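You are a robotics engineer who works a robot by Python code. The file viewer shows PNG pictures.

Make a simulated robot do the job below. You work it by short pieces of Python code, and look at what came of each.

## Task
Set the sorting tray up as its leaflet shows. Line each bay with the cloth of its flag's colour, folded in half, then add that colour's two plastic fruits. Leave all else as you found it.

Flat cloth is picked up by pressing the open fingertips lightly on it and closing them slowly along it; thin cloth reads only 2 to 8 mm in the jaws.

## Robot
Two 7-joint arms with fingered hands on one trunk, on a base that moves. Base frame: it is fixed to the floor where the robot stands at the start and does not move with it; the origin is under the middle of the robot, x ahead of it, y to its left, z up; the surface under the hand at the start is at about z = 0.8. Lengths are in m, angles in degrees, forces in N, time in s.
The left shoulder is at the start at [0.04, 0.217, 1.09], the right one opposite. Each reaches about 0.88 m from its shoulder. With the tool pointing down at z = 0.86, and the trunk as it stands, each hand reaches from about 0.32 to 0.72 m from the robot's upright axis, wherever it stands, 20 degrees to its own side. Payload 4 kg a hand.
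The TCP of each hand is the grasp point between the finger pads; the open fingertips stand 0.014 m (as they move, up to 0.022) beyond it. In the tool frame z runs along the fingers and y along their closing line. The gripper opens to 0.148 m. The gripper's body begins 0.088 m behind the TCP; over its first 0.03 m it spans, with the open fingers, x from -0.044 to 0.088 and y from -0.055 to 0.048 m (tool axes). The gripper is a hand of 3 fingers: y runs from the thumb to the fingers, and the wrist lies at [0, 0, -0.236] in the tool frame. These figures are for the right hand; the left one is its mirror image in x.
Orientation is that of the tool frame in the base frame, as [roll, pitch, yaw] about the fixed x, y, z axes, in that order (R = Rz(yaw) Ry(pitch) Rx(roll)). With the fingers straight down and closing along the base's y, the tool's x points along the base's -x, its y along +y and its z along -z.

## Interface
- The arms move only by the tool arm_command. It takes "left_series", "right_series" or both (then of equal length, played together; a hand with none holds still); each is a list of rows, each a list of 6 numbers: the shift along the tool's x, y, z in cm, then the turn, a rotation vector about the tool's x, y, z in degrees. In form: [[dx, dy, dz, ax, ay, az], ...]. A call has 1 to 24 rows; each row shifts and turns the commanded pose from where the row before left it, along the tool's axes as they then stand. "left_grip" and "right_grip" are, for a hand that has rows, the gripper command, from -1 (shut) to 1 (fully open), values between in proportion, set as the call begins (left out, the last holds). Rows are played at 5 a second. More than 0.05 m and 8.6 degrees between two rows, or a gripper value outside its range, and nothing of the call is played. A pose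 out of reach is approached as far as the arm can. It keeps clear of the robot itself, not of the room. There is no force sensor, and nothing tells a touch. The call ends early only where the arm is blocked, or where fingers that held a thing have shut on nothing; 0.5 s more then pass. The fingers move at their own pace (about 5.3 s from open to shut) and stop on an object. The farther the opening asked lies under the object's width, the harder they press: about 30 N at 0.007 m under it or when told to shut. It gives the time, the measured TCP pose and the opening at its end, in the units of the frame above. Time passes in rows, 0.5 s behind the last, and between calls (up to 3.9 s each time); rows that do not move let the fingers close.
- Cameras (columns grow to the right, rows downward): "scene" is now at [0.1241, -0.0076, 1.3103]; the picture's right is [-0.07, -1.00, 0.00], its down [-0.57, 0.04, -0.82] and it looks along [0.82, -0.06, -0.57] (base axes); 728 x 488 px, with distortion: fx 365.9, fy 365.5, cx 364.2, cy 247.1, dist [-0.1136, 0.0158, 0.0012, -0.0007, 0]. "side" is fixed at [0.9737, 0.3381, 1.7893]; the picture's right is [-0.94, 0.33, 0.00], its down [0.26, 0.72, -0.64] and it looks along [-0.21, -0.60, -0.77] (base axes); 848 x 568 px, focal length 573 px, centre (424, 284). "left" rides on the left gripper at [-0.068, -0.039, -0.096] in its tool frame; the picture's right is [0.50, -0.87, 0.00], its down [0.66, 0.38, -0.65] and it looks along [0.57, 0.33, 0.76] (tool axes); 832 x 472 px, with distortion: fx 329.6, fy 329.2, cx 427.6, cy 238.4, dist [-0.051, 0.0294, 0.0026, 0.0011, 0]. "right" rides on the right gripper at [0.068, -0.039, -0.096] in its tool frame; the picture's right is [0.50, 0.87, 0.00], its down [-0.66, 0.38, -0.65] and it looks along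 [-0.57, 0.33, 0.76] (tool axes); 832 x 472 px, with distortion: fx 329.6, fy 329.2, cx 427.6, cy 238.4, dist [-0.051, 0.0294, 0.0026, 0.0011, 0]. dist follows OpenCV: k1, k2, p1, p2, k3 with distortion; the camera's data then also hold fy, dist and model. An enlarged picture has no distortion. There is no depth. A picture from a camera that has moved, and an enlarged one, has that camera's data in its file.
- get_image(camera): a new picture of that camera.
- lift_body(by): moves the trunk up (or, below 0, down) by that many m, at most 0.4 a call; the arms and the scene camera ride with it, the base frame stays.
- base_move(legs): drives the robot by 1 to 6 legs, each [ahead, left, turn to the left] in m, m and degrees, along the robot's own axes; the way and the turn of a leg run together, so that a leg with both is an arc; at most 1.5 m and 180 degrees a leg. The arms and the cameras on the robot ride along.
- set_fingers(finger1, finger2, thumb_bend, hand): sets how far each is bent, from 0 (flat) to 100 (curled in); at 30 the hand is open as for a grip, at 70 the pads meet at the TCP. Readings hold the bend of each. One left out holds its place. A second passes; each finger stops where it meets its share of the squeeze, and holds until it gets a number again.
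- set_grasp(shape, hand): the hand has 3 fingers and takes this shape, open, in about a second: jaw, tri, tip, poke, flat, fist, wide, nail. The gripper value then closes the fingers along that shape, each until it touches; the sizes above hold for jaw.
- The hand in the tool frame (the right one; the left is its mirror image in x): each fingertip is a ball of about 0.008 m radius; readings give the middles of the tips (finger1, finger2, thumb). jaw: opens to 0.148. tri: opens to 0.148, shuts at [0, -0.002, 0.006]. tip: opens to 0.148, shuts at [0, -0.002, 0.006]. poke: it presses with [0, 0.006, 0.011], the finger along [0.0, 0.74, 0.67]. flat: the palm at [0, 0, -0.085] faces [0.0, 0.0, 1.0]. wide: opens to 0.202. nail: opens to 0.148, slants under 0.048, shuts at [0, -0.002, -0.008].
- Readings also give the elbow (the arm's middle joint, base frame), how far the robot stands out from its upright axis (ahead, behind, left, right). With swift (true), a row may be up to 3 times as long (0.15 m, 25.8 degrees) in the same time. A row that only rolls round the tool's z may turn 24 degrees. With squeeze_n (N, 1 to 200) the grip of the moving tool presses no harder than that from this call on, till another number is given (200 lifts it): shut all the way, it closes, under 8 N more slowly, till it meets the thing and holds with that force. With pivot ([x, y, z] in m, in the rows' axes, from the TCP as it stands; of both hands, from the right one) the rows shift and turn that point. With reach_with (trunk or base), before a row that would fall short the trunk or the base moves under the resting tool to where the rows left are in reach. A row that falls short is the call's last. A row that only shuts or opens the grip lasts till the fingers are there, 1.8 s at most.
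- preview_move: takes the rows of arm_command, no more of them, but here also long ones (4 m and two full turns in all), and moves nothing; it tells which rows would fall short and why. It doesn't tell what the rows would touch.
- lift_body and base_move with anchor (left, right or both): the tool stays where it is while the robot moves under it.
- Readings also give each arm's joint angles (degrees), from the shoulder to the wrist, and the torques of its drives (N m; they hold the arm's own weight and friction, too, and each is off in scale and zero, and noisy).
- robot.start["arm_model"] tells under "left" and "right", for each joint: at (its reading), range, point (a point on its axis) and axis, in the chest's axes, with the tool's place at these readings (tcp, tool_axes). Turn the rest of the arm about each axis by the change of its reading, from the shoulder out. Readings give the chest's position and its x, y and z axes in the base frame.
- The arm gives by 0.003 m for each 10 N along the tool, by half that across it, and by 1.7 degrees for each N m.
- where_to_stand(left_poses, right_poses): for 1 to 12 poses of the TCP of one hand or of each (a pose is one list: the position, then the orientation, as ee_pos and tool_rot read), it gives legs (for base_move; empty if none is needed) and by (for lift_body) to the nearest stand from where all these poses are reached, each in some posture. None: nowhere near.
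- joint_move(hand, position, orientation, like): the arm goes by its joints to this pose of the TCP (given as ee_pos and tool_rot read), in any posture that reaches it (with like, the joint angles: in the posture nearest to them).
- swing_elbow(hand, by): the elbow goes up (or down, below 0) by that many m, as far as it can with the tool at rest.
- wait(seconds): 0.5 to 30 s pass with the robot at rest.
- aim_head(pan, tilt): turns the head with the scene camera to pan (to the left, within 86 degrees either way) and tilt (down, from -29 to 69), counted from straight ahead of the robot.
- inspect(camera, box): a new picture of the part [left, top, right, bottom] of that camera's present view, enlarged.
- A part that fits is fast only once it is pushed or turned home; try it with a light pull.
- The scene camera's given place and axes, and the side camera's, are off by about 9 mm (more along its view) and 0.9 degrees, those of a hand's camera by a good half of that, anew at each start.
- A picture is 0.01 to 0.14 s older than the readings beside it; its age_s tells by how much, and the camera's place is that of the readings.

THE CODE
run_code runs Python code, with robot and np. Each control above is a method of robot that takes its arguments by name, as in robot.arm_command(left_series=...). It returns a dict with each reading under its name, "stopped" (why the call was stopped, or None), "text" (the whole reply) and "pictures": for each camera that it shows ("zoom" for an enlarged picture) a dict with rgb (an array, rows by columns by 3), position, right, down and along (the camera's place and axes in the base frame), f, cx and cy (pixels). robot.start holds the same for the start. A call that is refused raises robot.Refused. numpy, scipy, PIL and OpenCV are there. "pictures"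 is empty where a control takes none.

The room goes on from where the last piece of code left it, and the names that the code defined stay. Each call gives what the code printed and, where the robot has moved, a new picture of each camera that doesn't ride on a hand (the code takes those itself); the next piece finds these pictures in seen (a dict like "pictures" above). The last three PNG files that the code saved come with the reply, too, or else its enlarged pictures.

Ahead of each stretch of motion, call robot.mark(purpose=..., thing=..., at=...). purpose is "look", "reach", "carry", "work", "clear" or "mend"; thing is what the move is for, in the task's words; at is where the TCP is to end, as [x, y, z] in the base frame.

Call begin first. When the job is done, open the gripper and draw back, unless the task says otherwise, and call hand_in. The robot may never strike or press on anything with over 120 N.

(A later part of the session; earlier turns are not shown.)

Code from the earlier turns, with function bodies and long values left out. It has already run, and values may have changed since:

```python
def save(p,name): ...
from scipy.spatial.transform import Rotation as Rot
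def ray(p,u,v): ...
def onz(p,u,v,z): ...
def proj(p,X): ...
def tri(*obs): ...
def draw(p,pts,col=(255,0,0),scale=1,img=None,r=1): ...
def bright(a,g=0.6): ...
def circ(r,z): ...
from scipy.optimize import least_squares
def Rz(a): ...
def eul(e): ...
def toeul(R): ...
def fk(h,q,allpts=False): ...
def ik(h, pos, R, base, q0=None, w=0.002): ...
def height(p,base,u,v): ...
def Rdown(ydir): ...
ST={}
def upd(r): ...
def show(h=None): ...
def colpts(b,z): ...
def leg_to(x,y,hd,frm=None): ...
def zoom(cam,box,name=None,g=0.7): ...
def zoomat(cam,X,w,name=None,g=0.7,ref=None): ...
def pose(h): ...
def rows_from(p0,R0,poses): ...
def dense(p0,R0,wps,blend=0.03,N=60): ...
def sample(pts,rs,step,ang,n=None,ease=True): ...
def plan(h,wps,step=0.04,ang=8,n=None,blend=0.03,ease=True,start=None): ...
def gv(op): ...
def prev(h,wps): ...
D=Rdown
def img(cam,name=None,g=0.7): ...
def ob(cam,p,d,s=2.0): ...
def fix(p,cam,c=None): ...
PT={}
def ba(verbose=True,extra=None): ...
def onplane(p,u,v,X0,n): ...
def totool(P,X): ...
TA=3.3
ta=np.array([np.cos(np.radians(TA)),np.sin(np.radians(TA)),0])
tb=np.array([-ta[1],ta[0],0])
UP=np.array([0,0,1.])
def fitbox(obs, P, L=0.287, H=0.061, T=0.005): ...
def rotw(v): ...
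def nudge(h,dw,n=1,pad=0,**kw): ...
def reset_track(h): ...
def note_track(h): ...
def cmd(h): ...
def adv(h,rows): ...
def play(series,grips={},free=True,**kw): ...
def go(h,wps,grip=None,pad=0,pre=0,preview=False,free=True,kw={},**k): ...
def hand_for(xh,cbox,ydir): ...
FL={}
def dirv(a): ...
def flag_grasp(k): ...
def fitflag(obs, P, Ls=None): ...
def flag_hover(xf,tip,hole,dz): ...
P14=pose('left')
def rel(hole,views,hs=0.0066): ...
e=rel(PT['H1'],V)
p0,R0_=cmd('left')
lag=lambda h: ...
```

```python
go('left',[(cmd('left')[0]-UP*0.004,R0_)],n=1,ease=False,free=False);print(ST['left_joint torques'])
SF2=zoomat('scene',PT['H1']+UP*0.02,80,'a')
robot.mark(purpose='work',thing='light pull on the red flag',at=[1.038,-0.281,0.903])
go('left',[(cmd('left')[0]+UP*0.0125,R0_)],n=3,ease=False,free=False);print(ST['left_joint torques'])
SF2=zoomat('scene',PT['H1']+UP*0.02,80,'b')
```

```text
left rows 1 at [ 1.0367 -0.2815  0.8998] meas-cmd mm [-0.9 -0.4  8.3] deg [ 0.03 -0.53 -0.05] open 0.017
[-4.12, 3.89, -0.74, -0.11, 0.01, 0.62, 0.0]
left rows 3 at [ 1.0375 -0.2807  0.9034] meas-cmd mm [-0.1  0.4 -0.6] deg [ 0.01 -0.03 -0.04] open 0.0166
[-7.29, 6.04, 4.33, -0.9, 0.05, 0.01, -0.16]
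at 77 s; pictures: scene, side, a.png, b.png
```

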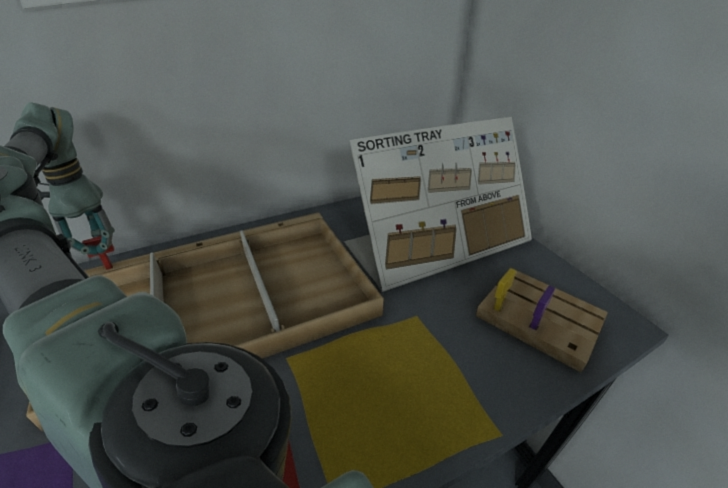

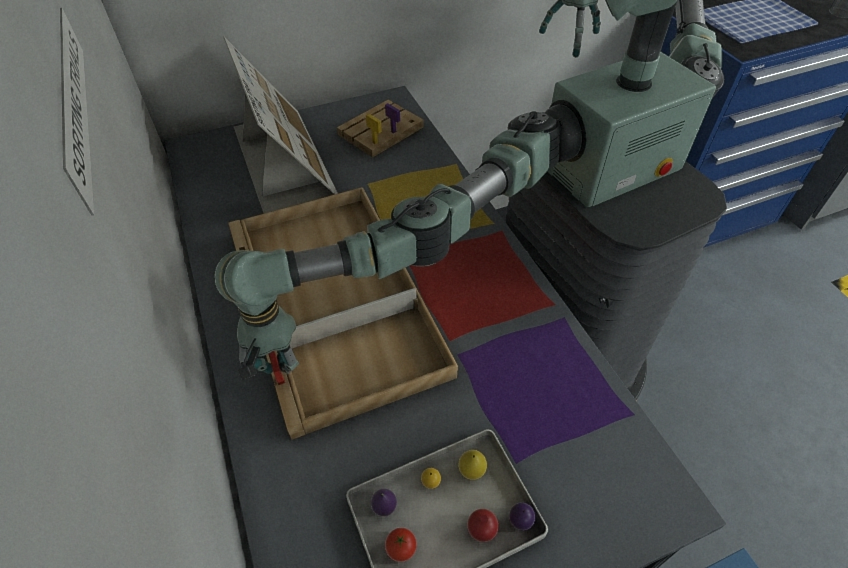

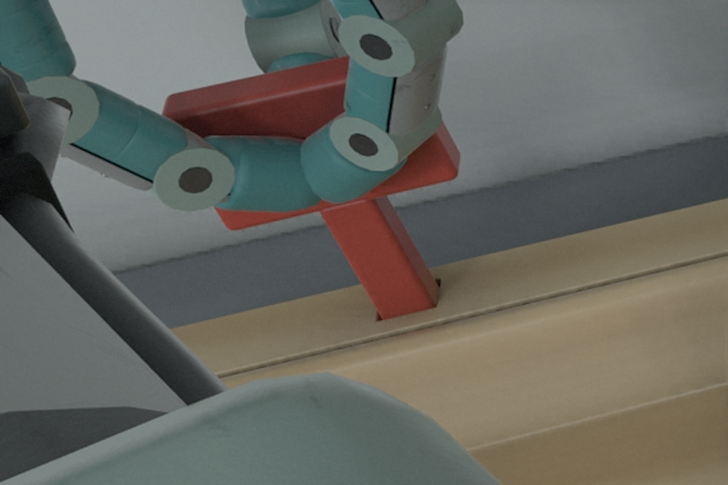

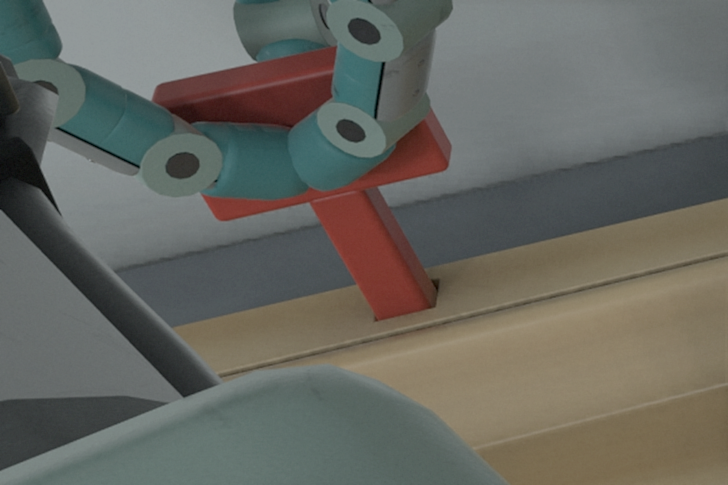

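```python
tipF=totool(P14,PT['H1']+e);print(tipF*1000)
go('left',[(cmd('left')[0]-UP*0.0035,R0_)],n=1,ease=False,free=False)
robot.mark(purpose='clear',thing='red flag',at=[1.038,-0.281,0.96])
go('left',[(cmd('left')[0]+UP*0.0005,R0_)],grip=gv(0.05),n=1,pad=2)
gp,gR=flag_grasp('y')
robot.mark(purpose='reach',thing='yellow flag',at=list(map(float,gp)))
p0,R0_=cmd('left')
wps=[(p0+UP*0.065,R0_),((0.72,-0.68,0.97),D(196)),(gp+UP*0.075,gR),(gp+UP*0.04,gR)]
go('left',wps,step=0.047,ang=8.2,blend=0.03,preview=True)
go('left',wps,step=0.047,ang=8.2,blend=0.03)
H12=img('left','a')
print(proj(fix(H12,'left'),[FL['y'][0]+dirv(FL['y'][1])*s for s in(-0.024,0.024)]))
K2=zoomat('scene',PT['H1']+UP*0.02,80,'b')
```

```text
[-1.5552 -5.8166 78.4103]
left rows 1 at [ 1.0374 -0.2809  0.9008] meas-cmd mm [-0.2  0.2  0.3] deg [ 0.01 -0.03 -0.04] open 0.0166
left rows 3 at [ 1.0379 -0.2812  0.9002] meas-cmd mm [ 0.3 -0.1 -0.8] deg [ 0.01 -0.03 -0.04] open 0.0506
20 every row is in reach
left rows 20 at [ 0.66   -0.9638  0.9311] meas-cmd mm [ 0.5 -0.6 -0.4] deg [0.09 0.04 0.03] open 0.0506
[[456.182  218.5481]
 [399.1437 130.9402]]
at 84 s; pictures: scene, side, a.png, b.png
```

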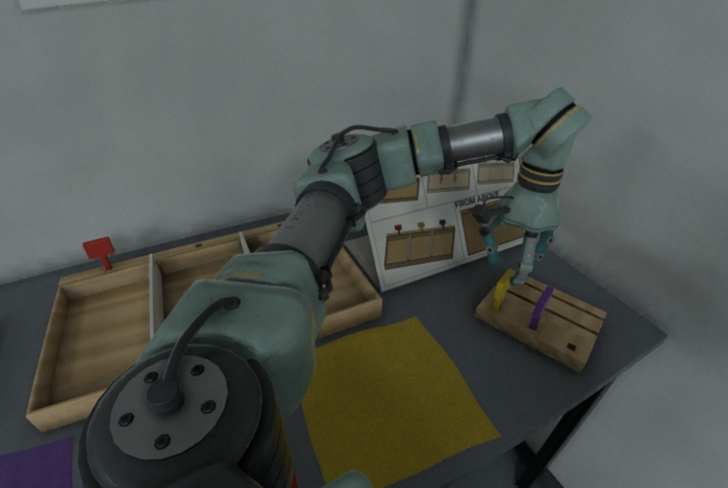

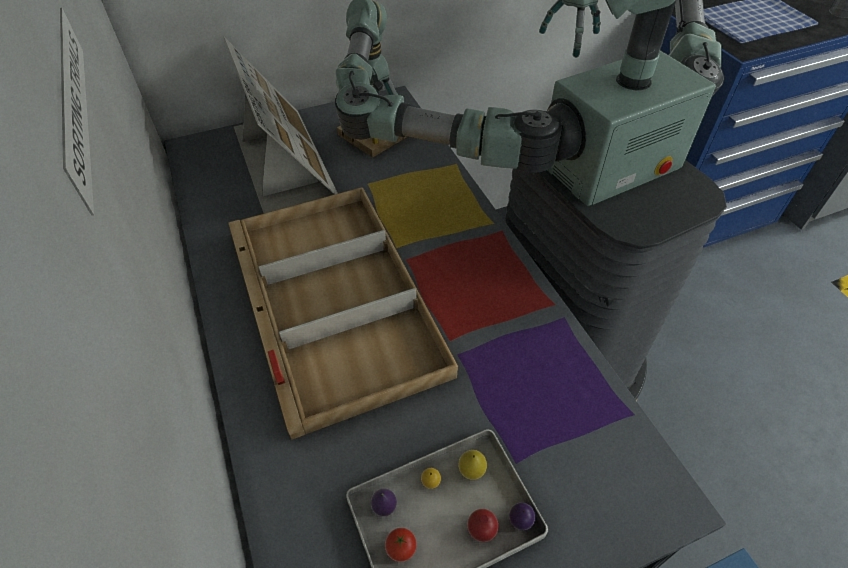

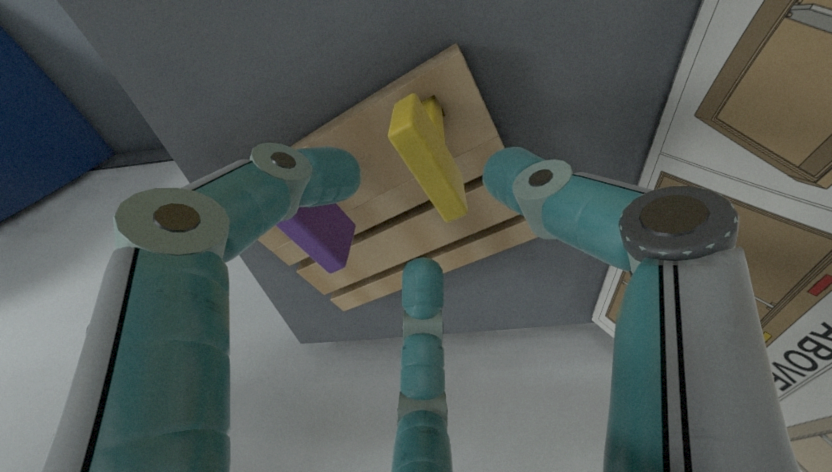

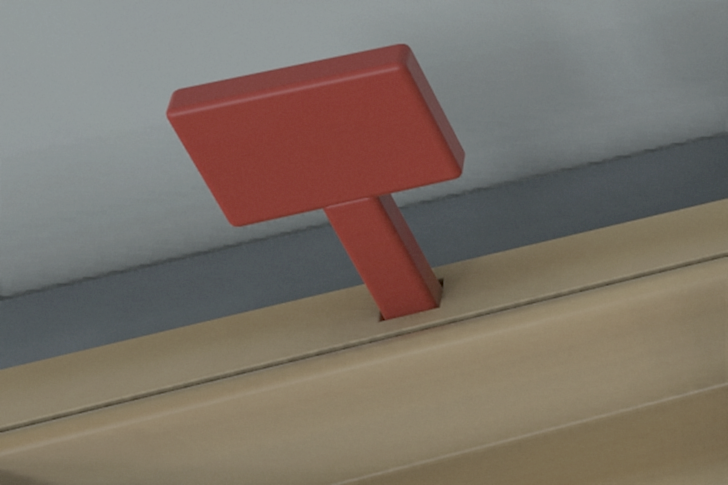

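```python
def take_flag(gp,gR,hole,name,via):
    go('left',[(gp,gR)],step=0.018)
    go('left',[(gp,gR)],grip=-1,n=1,pad=7,free=False)
    print(ST['left_fingertips'])
    assert 0.010<ST['left_opening']<0.022
    hR=D(180+TA)@Rot.from_rotvec(np.radians([-0.5,0.0,-0.35])).as_matrix().T
    hp=hole+UP*0.005-hR@tipF
    robot.mark(purpose='carry',thing=name,at=[float(hp[0]),float(hp[1]),0.90])
    p0,R0_=cmd('left')
    go('left',[(p0+UP*0.035,R0_)],n=3,ease=False)
    wps=[(p0+UP*0.075,R0_)]+via+[(hp+UP*0.035,hR),(hp,hR)]
    go('left',wps,step=0.046,blend=0.03)
take_flag(gp,gR,PT['H2'],'yellow flag to the middle hole',[((0.73,-0.68,0.98),D(194))])
P15=pose('left')
HF=zoom('left',[385,95,475,155],'a')
SF=zoomat('scene',PT['H2']+UP*0.006,40,'b')
DF=zoomat('side',PT['H2']+UP*0.006,40,'c')
```

```text
left rows 4 at [ 0.66   -0.9638  0.8906] meas-cmd mm [ 0.5 -0.6 -0.9] deg [0.09 0.04 0.03] open 0.0506
left rows 8 at [ 0.6604 -0.9631  0.8911] meas-cmd mm [ 0.9  0.1 -0.4] deg [ 0.09  0.04 -0.07] open 0.0146
[[-0.0059, 0.0061, 0.0023], [0.0052, 0.0058, 0.004], [0.0, -0.015, 0.005]]
left rows 3 at [ 0.66   -0.963   0.9265] meas-cmd mm [0.5 0.2 0. ] deg [0.09 0.04 0.03] open 0.0146
left rows 17 at [ 1.0495 -0.4657  0.9303] meas-cmd mm [0.6 1.3 1. ] deg [ 0.   -0.1  -0.15] open 0.0147
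at 95 s; pictures: scene, side, a.png, b.png, c.png
```

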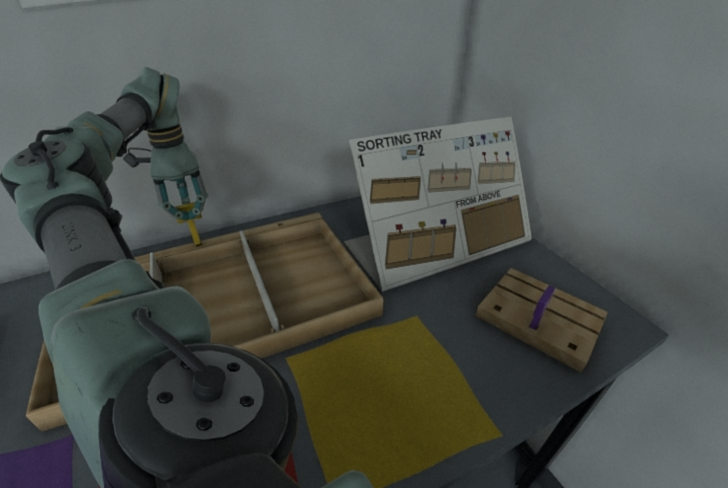

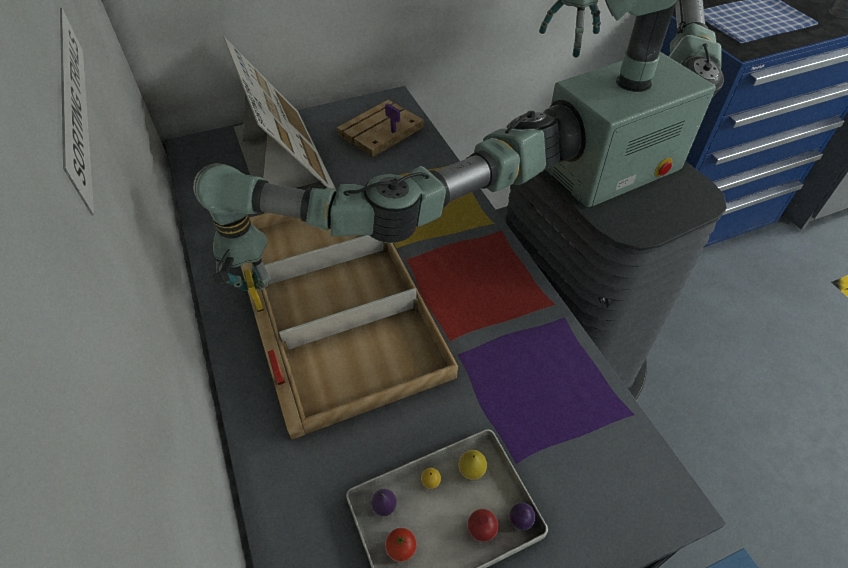

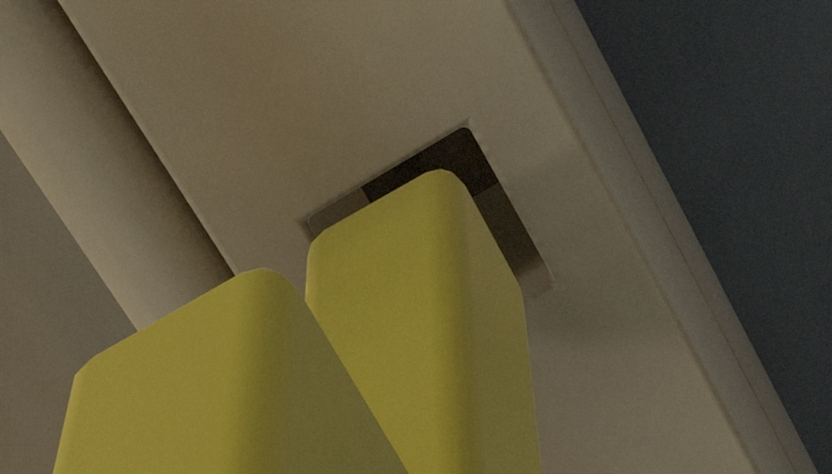

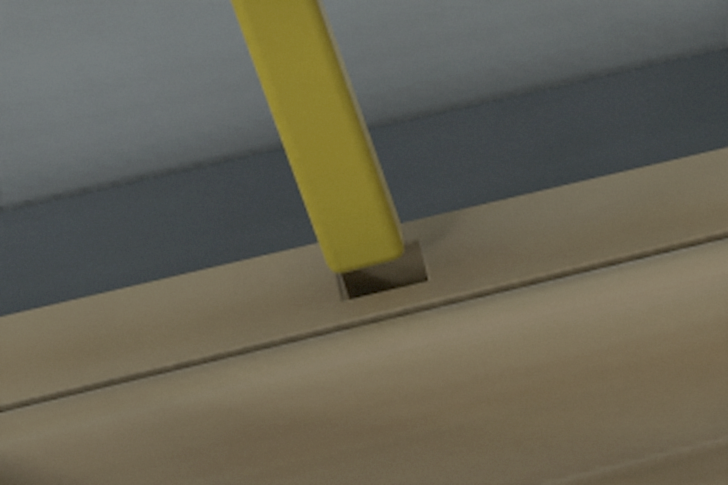

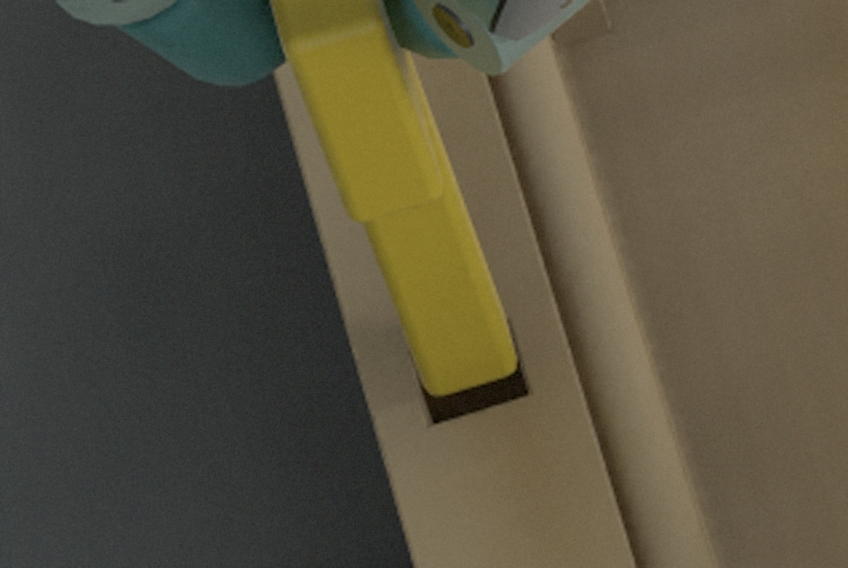

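```python
V=[('side',DF,{'FL':(429,426),'NL':(531,395),'NR':(511,320)},{'FL':(430,400),'NL':(519,374)}),
 ('scene',SF,{'NL':(344,302),'FR':(419,241),'NR':(428,280)},{'NL':(331,275),'NR':(404,257)}),
 ('left',HF,{'NL':(297,219),'FL':(469,118),'FR':(556,286)},{'NL':(309,240),'FL':(447,163)})]
e=rel(PT['H2'],V);rel(PT['H2'],V[:2]);rel(PT['H2'],V[1:])
```

```text
side shift px [0.1 0.5] [-1. -0. -1.  0.  2. -0.]
scene shift px [ 0.7 -0.6] [ 0.  0. -0.  1.  0. -1.]
left shift px [ 1.6 13.5] [-4.  1.  4. -3.  0.  3.]
tip-hole mm [-0.4701  1.1978  5.2096  5.455 ] res [ 3. -2. -2. -2.  3. -1.  0.  0. -1.  1.  0. -4. -1.]
side shift px [0.1 0.5] [-1. -0. -1.  0.  2. -0.]
scene shift px [ 0.7 -0.6] [ 0.  0. -0.  1.  0. -1.]
tip-hole mm [-0.3774  1.385   5.3447  5.7022] res [ 1.  1. -0. -0.  0. -1.  0. -0.  1.]
scene shift px [ 0.7 -0.6] [ 0.  0. -0.  1.  0. -1.]
left shift px [ 1.6 13.5] [-4.  1.  4. -3.  0.  3.]
tip-hole mm [-0.5039  1.2275  5.2744  5.3974] res [ 3. -2. -1. -0. -0.  1. -1. -2. -1.]
at 95 s; pictures: none, as the robot has not moved
```

```python
def seat_flag(e,hole,name):
    robot.mark(purpose='work',thing=name,at=[float(pose('left')[0][0]),float(pose('left')[0][1]),0.90])
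    p0,R0_=cmd('left');m0=pose('left')[0]
    t=p0-e
    rows=rows_from(p0,R0_,[(t+UP*0.0035,R0_),(t+UP*0.002,R0_),(t-UP*0.001,R0_),(t-UP*0.006,R0_)])
    play({'left':rows},free=False);print((pose('left')[0]-(m0-e))*1000,ST['left_joint torques'])
    if pose('left')[0][2]-(m0-e)[2]<-0.0042:
        go('left',[(t-UP*0.0295,R0_)],n=5,free=False);print((pose('left')[0]-(m0-e))*1000,ST['left_joint torques'])
    zoomat('scene',hole+UP*0.02,80,'b');zoom('left',[330,90,530,290],'a')
seat_flag(np.array([-0.00045,0.00125,0.0053]),PT['H2'],'push the yellow flag into the middle hole')
```

```text
left rows 4 at [ 1.0506 -0.4681  0.9184] meas-cmd mm [1.2 0.  0.3] deg [ 0.   -0.09 -0.05] open 0.0146
[ 0.65 -1.15 -6.6 ] [-0.87, 7.23, 5.16, 0.11, 0.09, -0.15, -0.07]
left rows 5 at [ 1.0488 -0.4679  0.9002] meas-cmd mm [-0.6  0.2  5.6] deg [-0.08 -0.39 -0.15] open 0.015
[ -1.15  -0.95 -24.8 ] [-1.81, 4.4, 1.93, -0.64, 0.17, 0.14, -0.03]
at 97 s; pictures: scene, side, b.png, a.png
```

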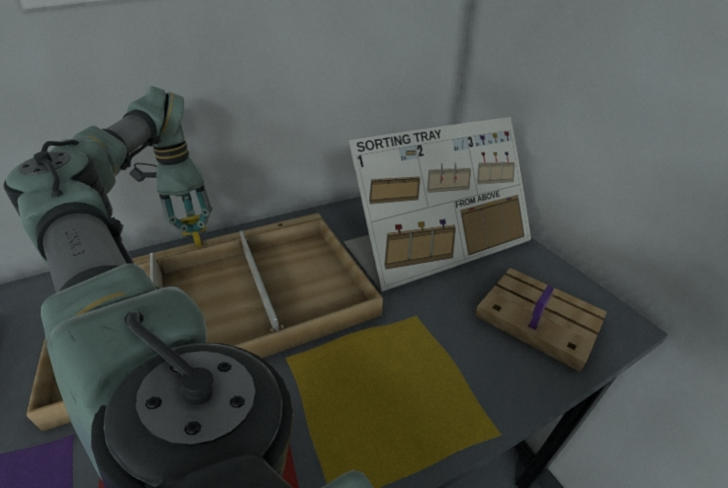

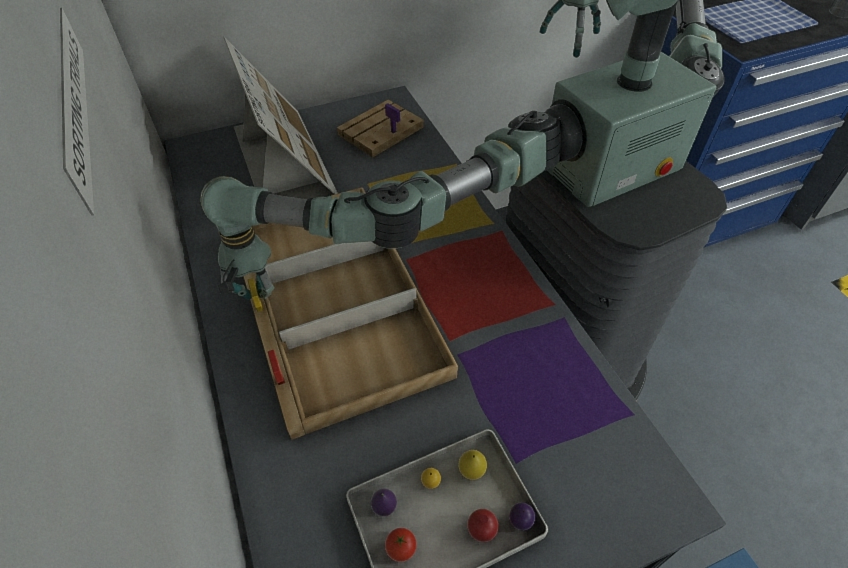

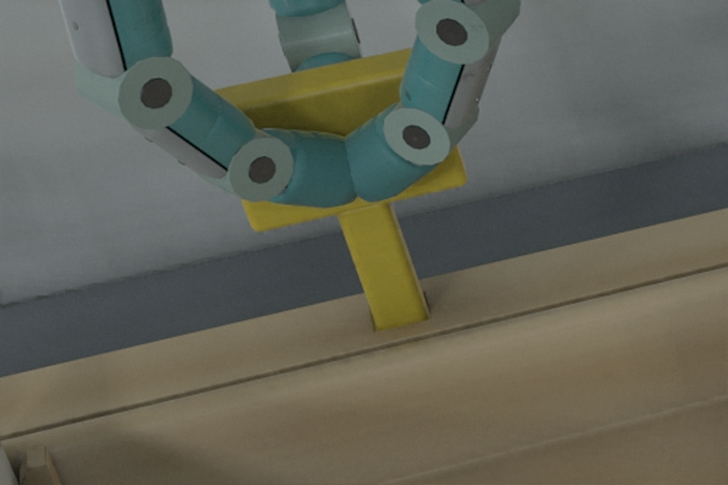

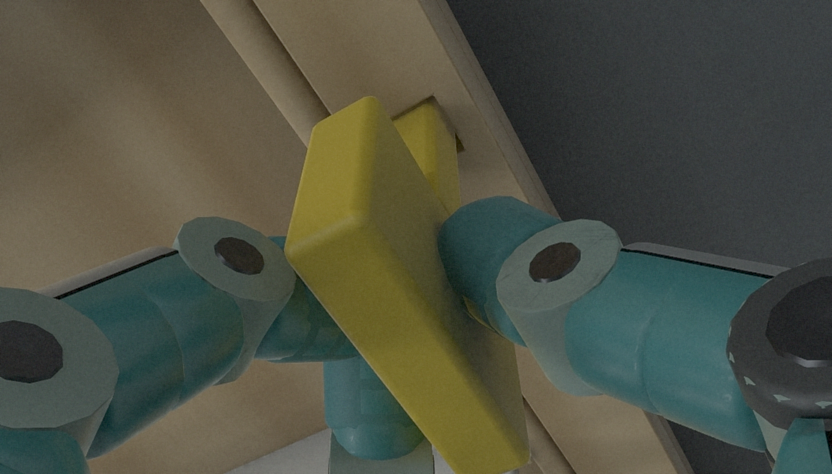

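```python
robot.mark(purpose='clear',thing='yellow flag',at=[1.049,-0.468,0.96])
p0,R0_=cmd('left')
go('left',[(p0+UP*0.005,R0_)],grip=gv(0.05),n=1,pad=2)
gp,gR=flag_grasp('p')
robot.mark(purpose='reach',thing='purple flag',at=list(map(float,gp)))
p0,R0_=cmd('left')
wps=[(p0+UP*0.065,R0_),((0.73,-0.68,0.97),D(195)),(gp+UP*0.07,gR),(gp+UP*0.04,gR)]
go('left',wps,step=0.047,ang=8.2,blend=0.03)
H12=img('left','a')
print(proj(fix(H12,'left'),[FL['p'][0]+dirv(FL['p'][1])*s for s in(-0.024,0.024)]))
K2=zoomat('scene',PT['H2']+UP*0.02,80,'b')
```

```text
left rows 3 at [ 1.0502 -0.4678  0.8998] meas-cmd mm [0.8 0.3 0.2] deg [-0.1  -0.09 -0.15] open 0.0502
left rows 18 at [ 0.5967 -0.9937  0.9314] meas-cmd mm [-0.1  0.4 -0.1] deg [-0.13 -0.18  0.06] open 0.0509
[[457.149  219.2471]
 [400.9087 132.7178]]
at 103 s; pictures: scene, side, a.png, b.png
```

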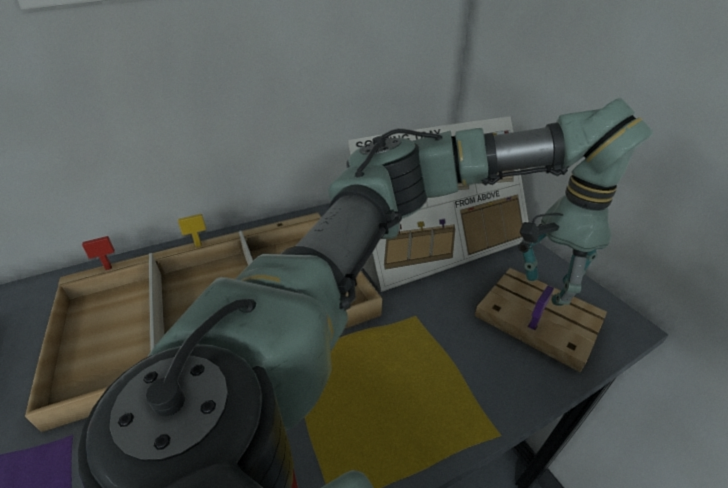

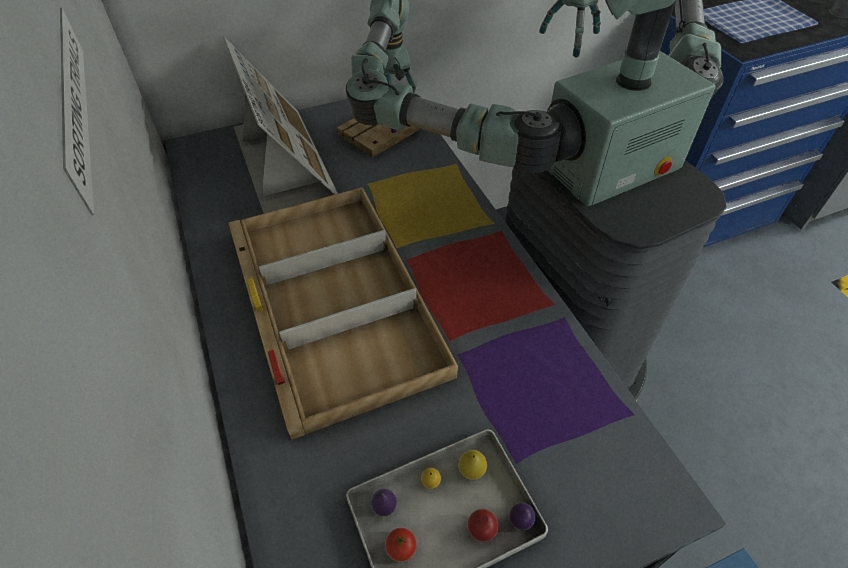

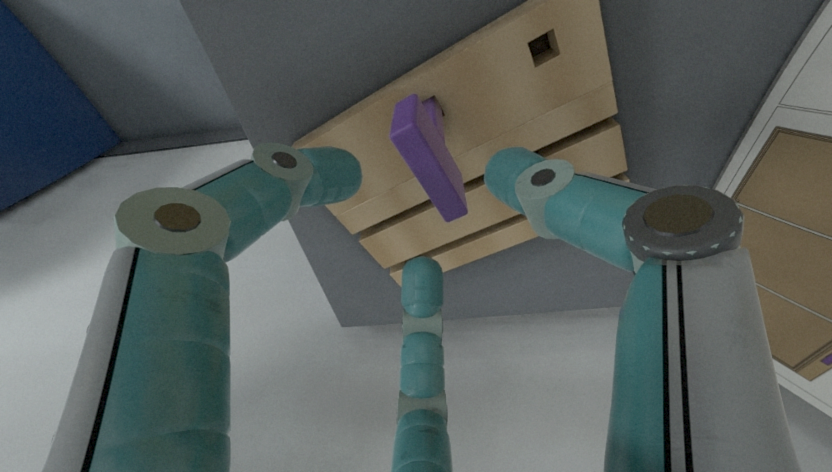

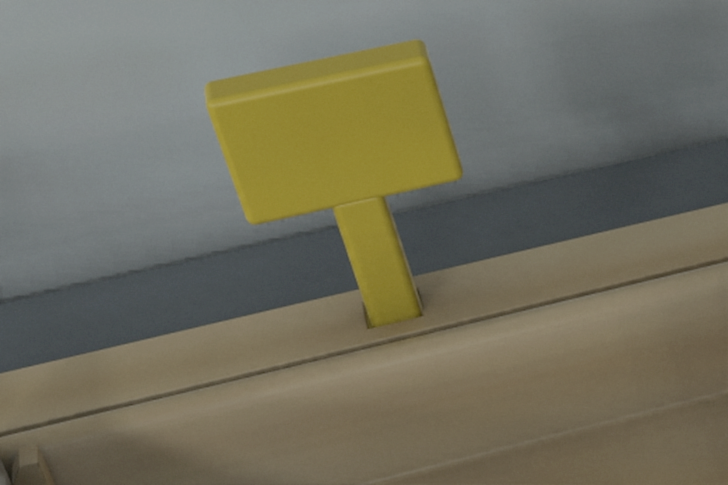

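```python
LT=tri((fix(seen['scene'],'scene'),349,140),(fix(seen['side'],'side'),270,126));print('leaflet top left',LT,tri((fix(seen['scene'],'scene'),384,291),(fix(seen['side'],'side'),337,194)))
hR=D(180+TA);hp=PT['H3']+UP*0.005-hR@tipF
prev('left',[(gp+UP*0.075,gR),((0.68,-0.72,0.975),D(196)),((0.85,-0.64,0.975),D(188)),(hp+UP*0.035,hR),(hp,hR),(hp-UP*0.035,hR),(hp+UP*0.04,hR)])
assert LT[0][1]<-0.77
take_flag(gp,gR,PT['H3'],'purple flag to the right hole',[((0.68,-0.72,0.975),D(196)),((0.85,-0.64,0.975),D(188))])
P16=pose('left')
HF=zoom('left',[385,95,475,155],'a')
SF=zoomat('scene',PT['H3']+UP*0.006,40,'b')
DF=zoomat('side',PT['H3']+UP*0.006,40,'c')
```

```text
leaflet top left (array([ 0.9383, -0.7786,  1.0676]), [0.0065, 0.0065]) (array([ 0.8109, -0.8039,  0.8049]), [0.0044, 0.0044])
every row is in reach
left fingertips at the last pose, as now bent (base frame): [[1.044, -0.627, 0.963], [1.047, -0.683, 0.963], [1.094, -0.652, 0.964]]
left rows 4 at [ 0.5969 -0.9939  0.8911] meas-cmd mm [ 0.1  0.2 -0.4] deg [-0.13 -0.18  0.06] open 0.0509
left rows 8 at [ 0.5969 -0.9939  0.891 ] meas-cmd mm [ 0.1  0.2 -0.5] deg [-0.18 -0.09  0.06] open 0.0155
[[-0.0036, 0.0053, 0.0041], [0.0065, 0.0039, 0.0038], [-0.0005, -0.0162, 0.0044]]
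left rows 3 at [ 0.5967 -0.9943  0.9264] meas-cmd mm [-0.1 -0.2 -0.1] deg [-0.13 -0.18  0.06] open 0.0155
left rows 17 at [ 1.0601 -0.6529  0.9291] meas-cmd mm [0.1 0.2 0.3] deg [ 0.12 -0.39  0.35] open 0.0155
at 115 s; pictures: scene, side, a.png, b.png, c.png
```

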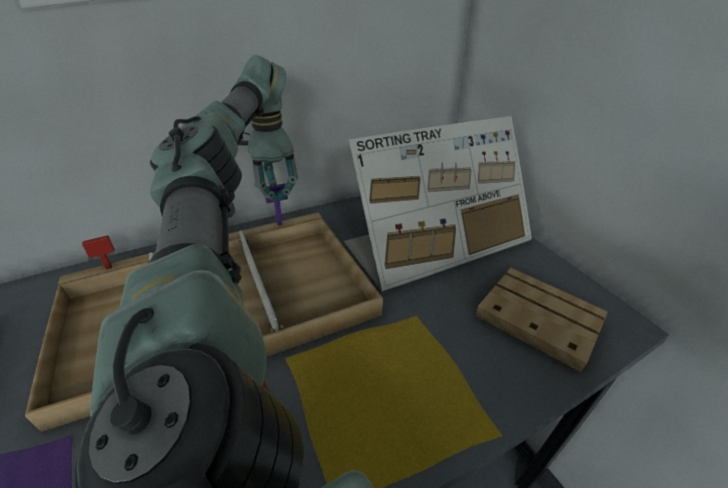

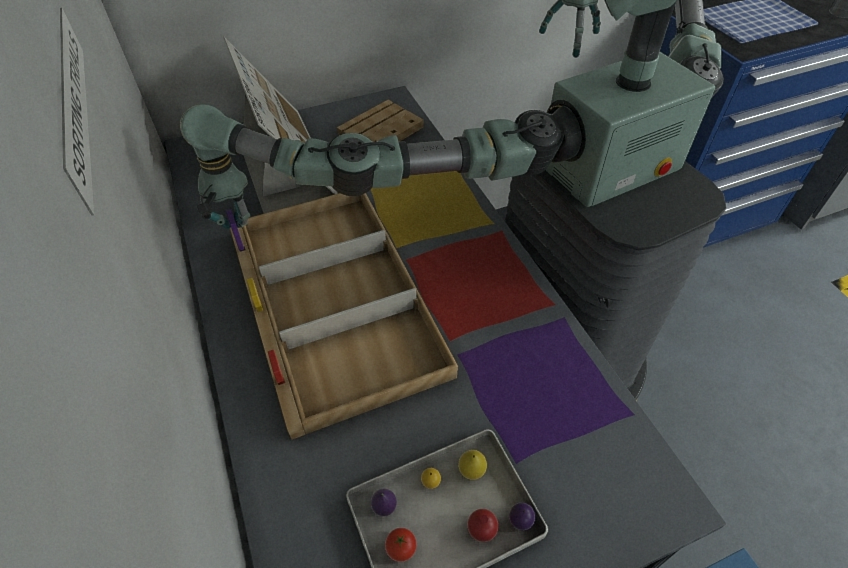

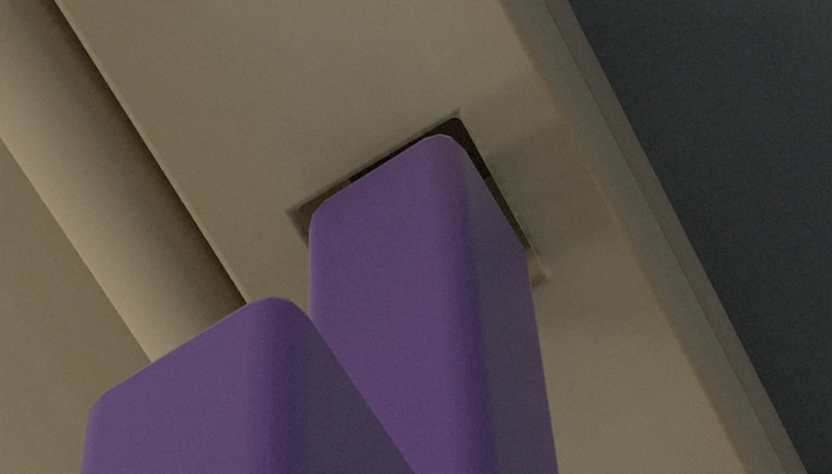

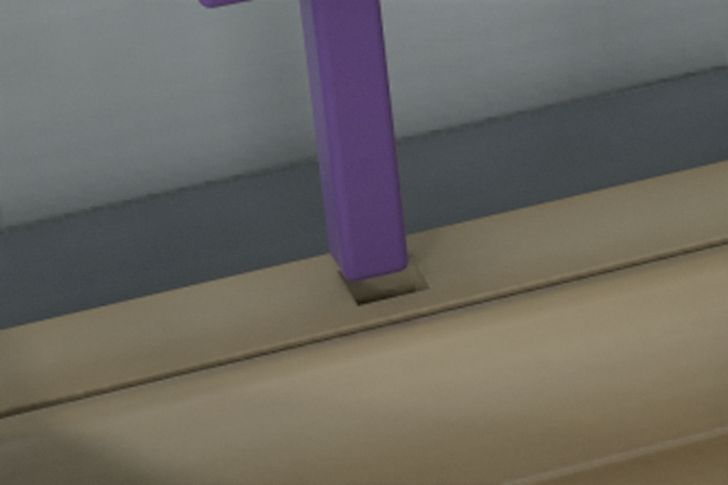

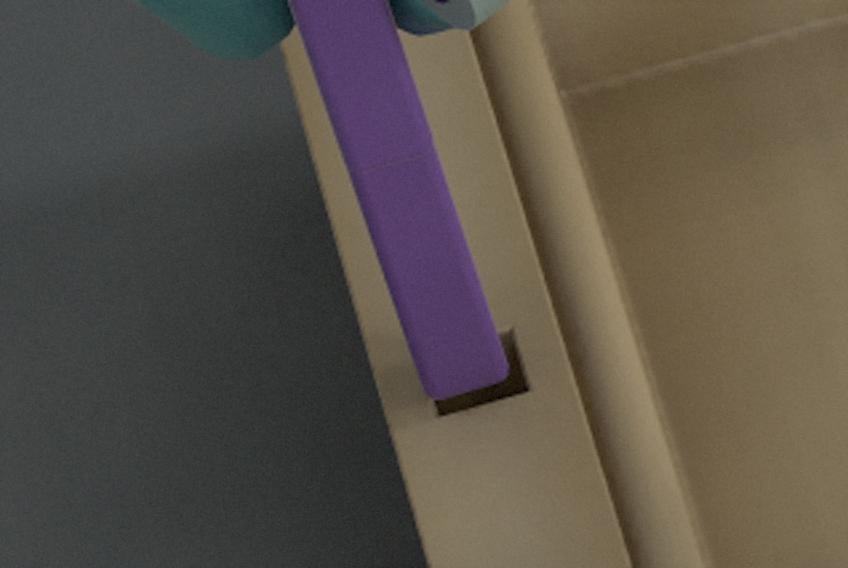

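```python
V=[('side',DF,{'FL':(437,419),'NL':(531,391),'NR':(514,326)},{'FL':(431,404),'NL':(512,379)}),
 ('scene',SF,{'NL':(357,307),'FL':(336,271),'NR':(430,288)},{'NL':(347,283),'NR':(409,267)}),
 ('left',HF,{'NL':(285,209),'FL':(461,106),'FR':(549,278)},{'NL':(311,208),'FL':(448,128)})]
e=rel(PT['H3'],V);rel(PT['H3'],V[:2]);rel(PT['H3'],V[1:])
SW=zoomat('scene',PT['H3']+UP*0.045,80,'b');HW=zoom('left',[330,90,530,300],'a');DW=zoomat('side',PT['H3']+UP*0.045,80,'c')
for cam,p in (('scene',SW),('side',DW)):
    print(cam,proj(fix(p,cam),[PT['H3']+e+ta*-0.0055+UP*z for z in(0,0.06,0.096)]))
```

```text
side shift px [ 0.9 -0.2] [-1.  2. -0.  0.  1. -2.]
scene shift px [-0.8  0.5] [ 0.  1. -2.  0.  1. -1.]
left shift px [-2.6  9.5] [-6.  1.  4. -5.  2.  3.]
tip-hole mm [0.6882 1.7441 3.9216 5.4586] res [ 3. -4. -0. -1.  1.  0. -2.  2. -1. -0.  2. -2. -1.]
side shift px [ 0.9 -0.2] [-1.  2. -0.  0.  1. -2.]
scene shift px [-0.8  0.5] [ 0.  1. -2.  0.  1. -1.]
tip-hole mm [1.011  1.7766 3.9489 5.7356] res [-1. -2. -0.  0. -1.  0. -0.  2.  1.]
scene shift px [-0.8  0.5] [ 0.  1. -2.  0.  1. -1.]
left shift px [-2.6  9.5] [-6.  1.  4. -5.  2.  3.]
tip-hole mm [0.6339 1.7902 4.0934 5.4128] res [ 1. -0. -2.  1. -1.  1.  1. -0. -1.]
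scene [[396.2609 396.216 ]
 [364.0163 195.1955]
 [343.283   65.9398]]
side [[518.3858 460.3716]
 [448.223  260.3157]
 [403.5984 133.0771]]
at 115 s; pictures: b.png, a.png, c.png
```

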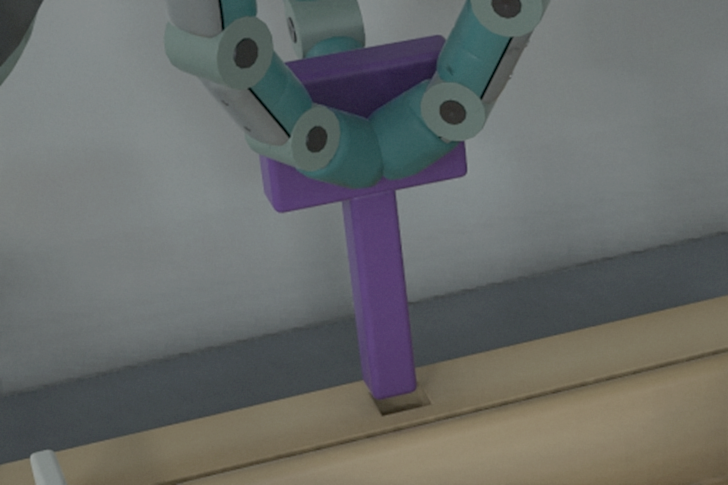

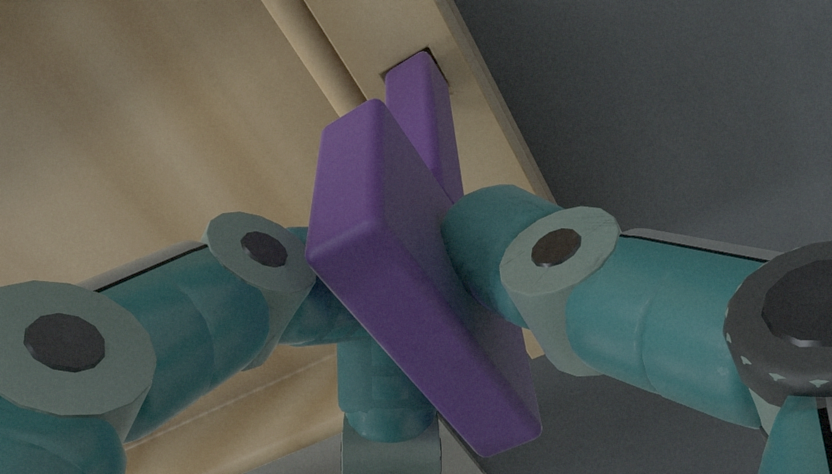

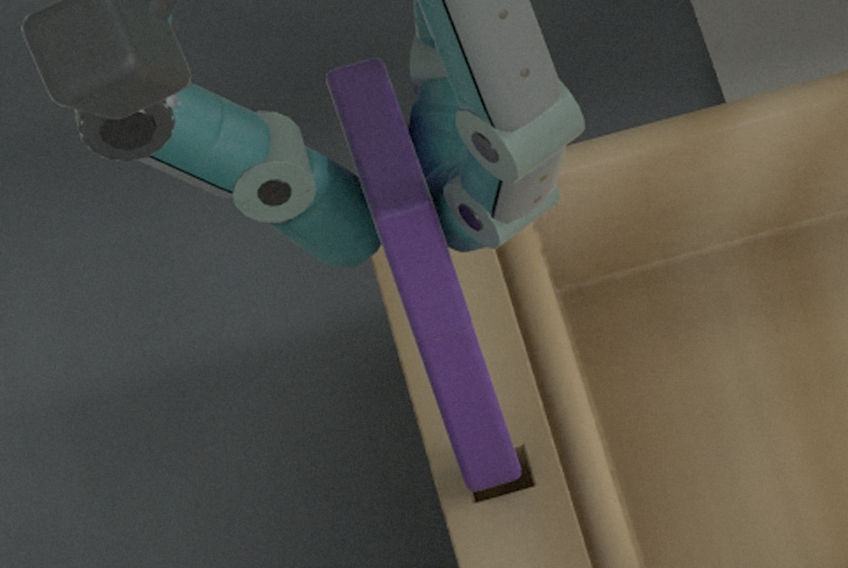

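```python
def fitflag2(obs,tipw):
    def pt(kind,sx,sy):
        return np.array([sx*0.0245,sy*0.0052,{'t':0.093,'h':0.0585}[kind]])
    Rb=np.c_[tb,ta,UP]   # x: left, y: far, z: up (left-handed is fine for offsets)
    def f(x):
        R=Rot.from_rotvec(x[:3]).as_matrix();res=[]
        for cam,p,(k,sx,sy),uv in obs:
            q=pt(k,sx,sy)*[x[3],1,1]+[0,0,x[4] if k=='t' else x[5]]
            res.append(proj(fix(p,cam),tipw+R@(Rb@q))[0]-uv)
        return np.concatenate(res)
    s=least_squares(f,[0,0,0,1,0,0],x_scale=[.01,.01,.01,.01,.001,.001]);print(np.degrees(s.x[:3]),s.x[3:],s.fun.round(0));return s.x[:3]
rv=fitflag2([('scene',SW,('h',1,-1),(276,214)),('scene',SW,('h',-1,-1),(468,174)),('scene',SW,('t',-1,1),(441,34)),
 ('side',DW,('t',-1,1),(325,71)),('side',DW,('t',-1,-1),(382,57)),('side',DW,('t',1,1),(375,218)),('side',DW,('t',1,-1),(432,203))],PT['H3']+e)
```

```text
[ 1.8356 -0.2243  1.8273] [1.0081 0.0014 0.0014] [-1. -1. -1.  1.  0.  1.  3. -0. -3. -0.  3. -0. -2.  0.]
at 115 s; pictures: none, as the robot has not moved
```

```python
e=np.array([0.0008,0.00175,0.0039]);hole=PT['H3']
robot.mark(purpose='work',thing='push the purple flag into the right hole',at=[1.06,-0.652,0.90])
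p0,R0_=cmd('left');m0=pose('left')[0];tipw=hole+e
Rc=Rot.from_rotvec(-rv).as_matrix()
dm=(hole+Rc@(m0-tipw))-m0;t=p0+dm;Rn=Rc@R0_
play({'left':rows_from(p0,R0_,[(t+UP*0.003,Rn),(t+UP*0.002,Rn)])},free=False);print((pose('left')[0]-(m0+dm))*1000)
HF=zoom('left',[385,95,475,155],'a')
SF=zoomat('scene',PT['H3']+UP*0.006,40,'b')
DF=zoomat('side',PT['H3']+UP*0.006,40,'c')
```

```text
left rows 2 at [ 1.0594 -0.6516  0.9279] meas-cmd mm [-0.1  0.4  0.9] deg [ 0.13 -0.18  0.18] open 0.0155
[-0.1464  0.2711  2.6064]
at 115 s; pictures: scene, side, a.png, b.png, c.png
```

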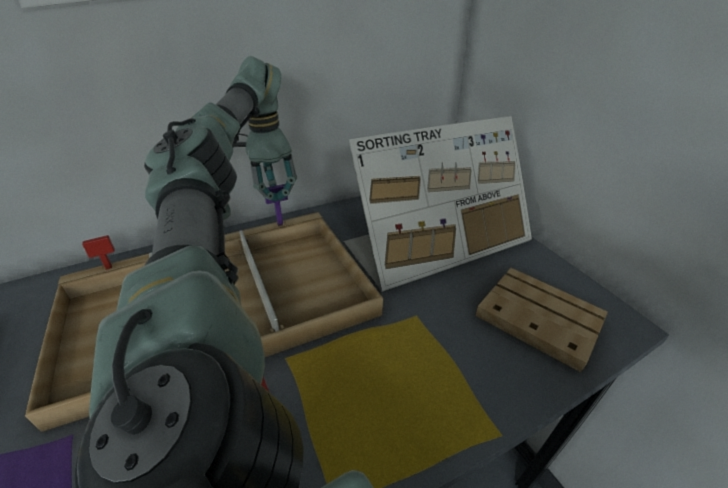

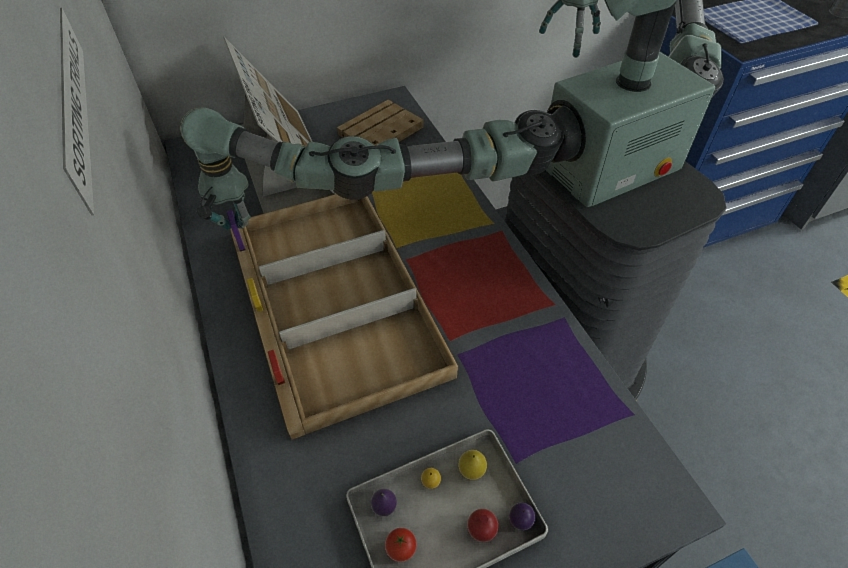

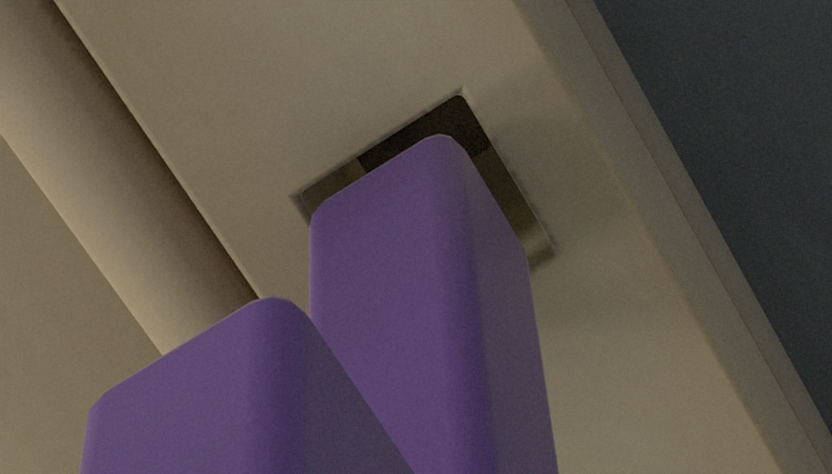

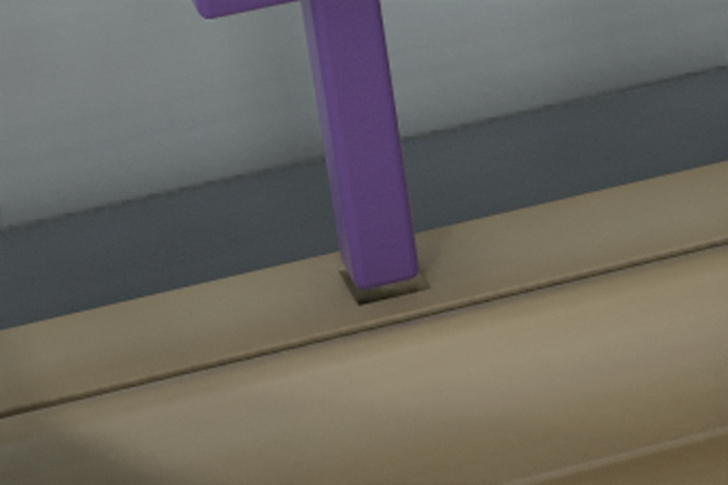

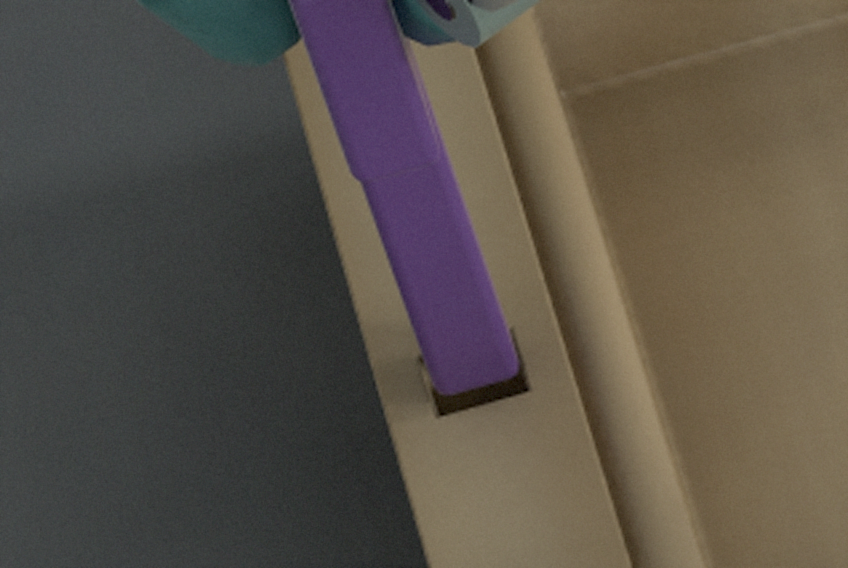

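```python
p0,R0_=cmd('left');m0=pose('left')[0]
go('left',[(p0+[0.0001,0,-0.009],R0_)],n=3,ease=False,free=False);print((pose('left')[0]-m0)*1000)
if pose('left')[0][2]-m0[2]<-0.007:
    go('left',[(p0-UP*0.032,R0_)],n=5,free=False);print((pose('left')[0]-m0)*1000,ST['left_joint torques'])
zoomat('scene',hole+UP*0.02,80,'b');zoom('left',[330,90,530,290],'a');
```

```text
left rows 3 at [ 1.0593 -0.6516  0.9186] meas-cmd mm [-0.3  0.4  0.6] deg [ 0.13 -0.18  0.18] open 0.0155
[-0.1  0.  -9.3]
left rows 5 at [ 1.0588 -0.6526  0.9004] meas-cmd mm [-0.7 -0.6  5.4] deg [-0.16 -0.48  0.19] open 0.0157
[ -0.6  -1.  -27.5] [3.27, -2.93, 1.84, -0.08, 0.17, 0.24, -0.07]
at 118 s; pictures: scene, side, b.png, a.png
```

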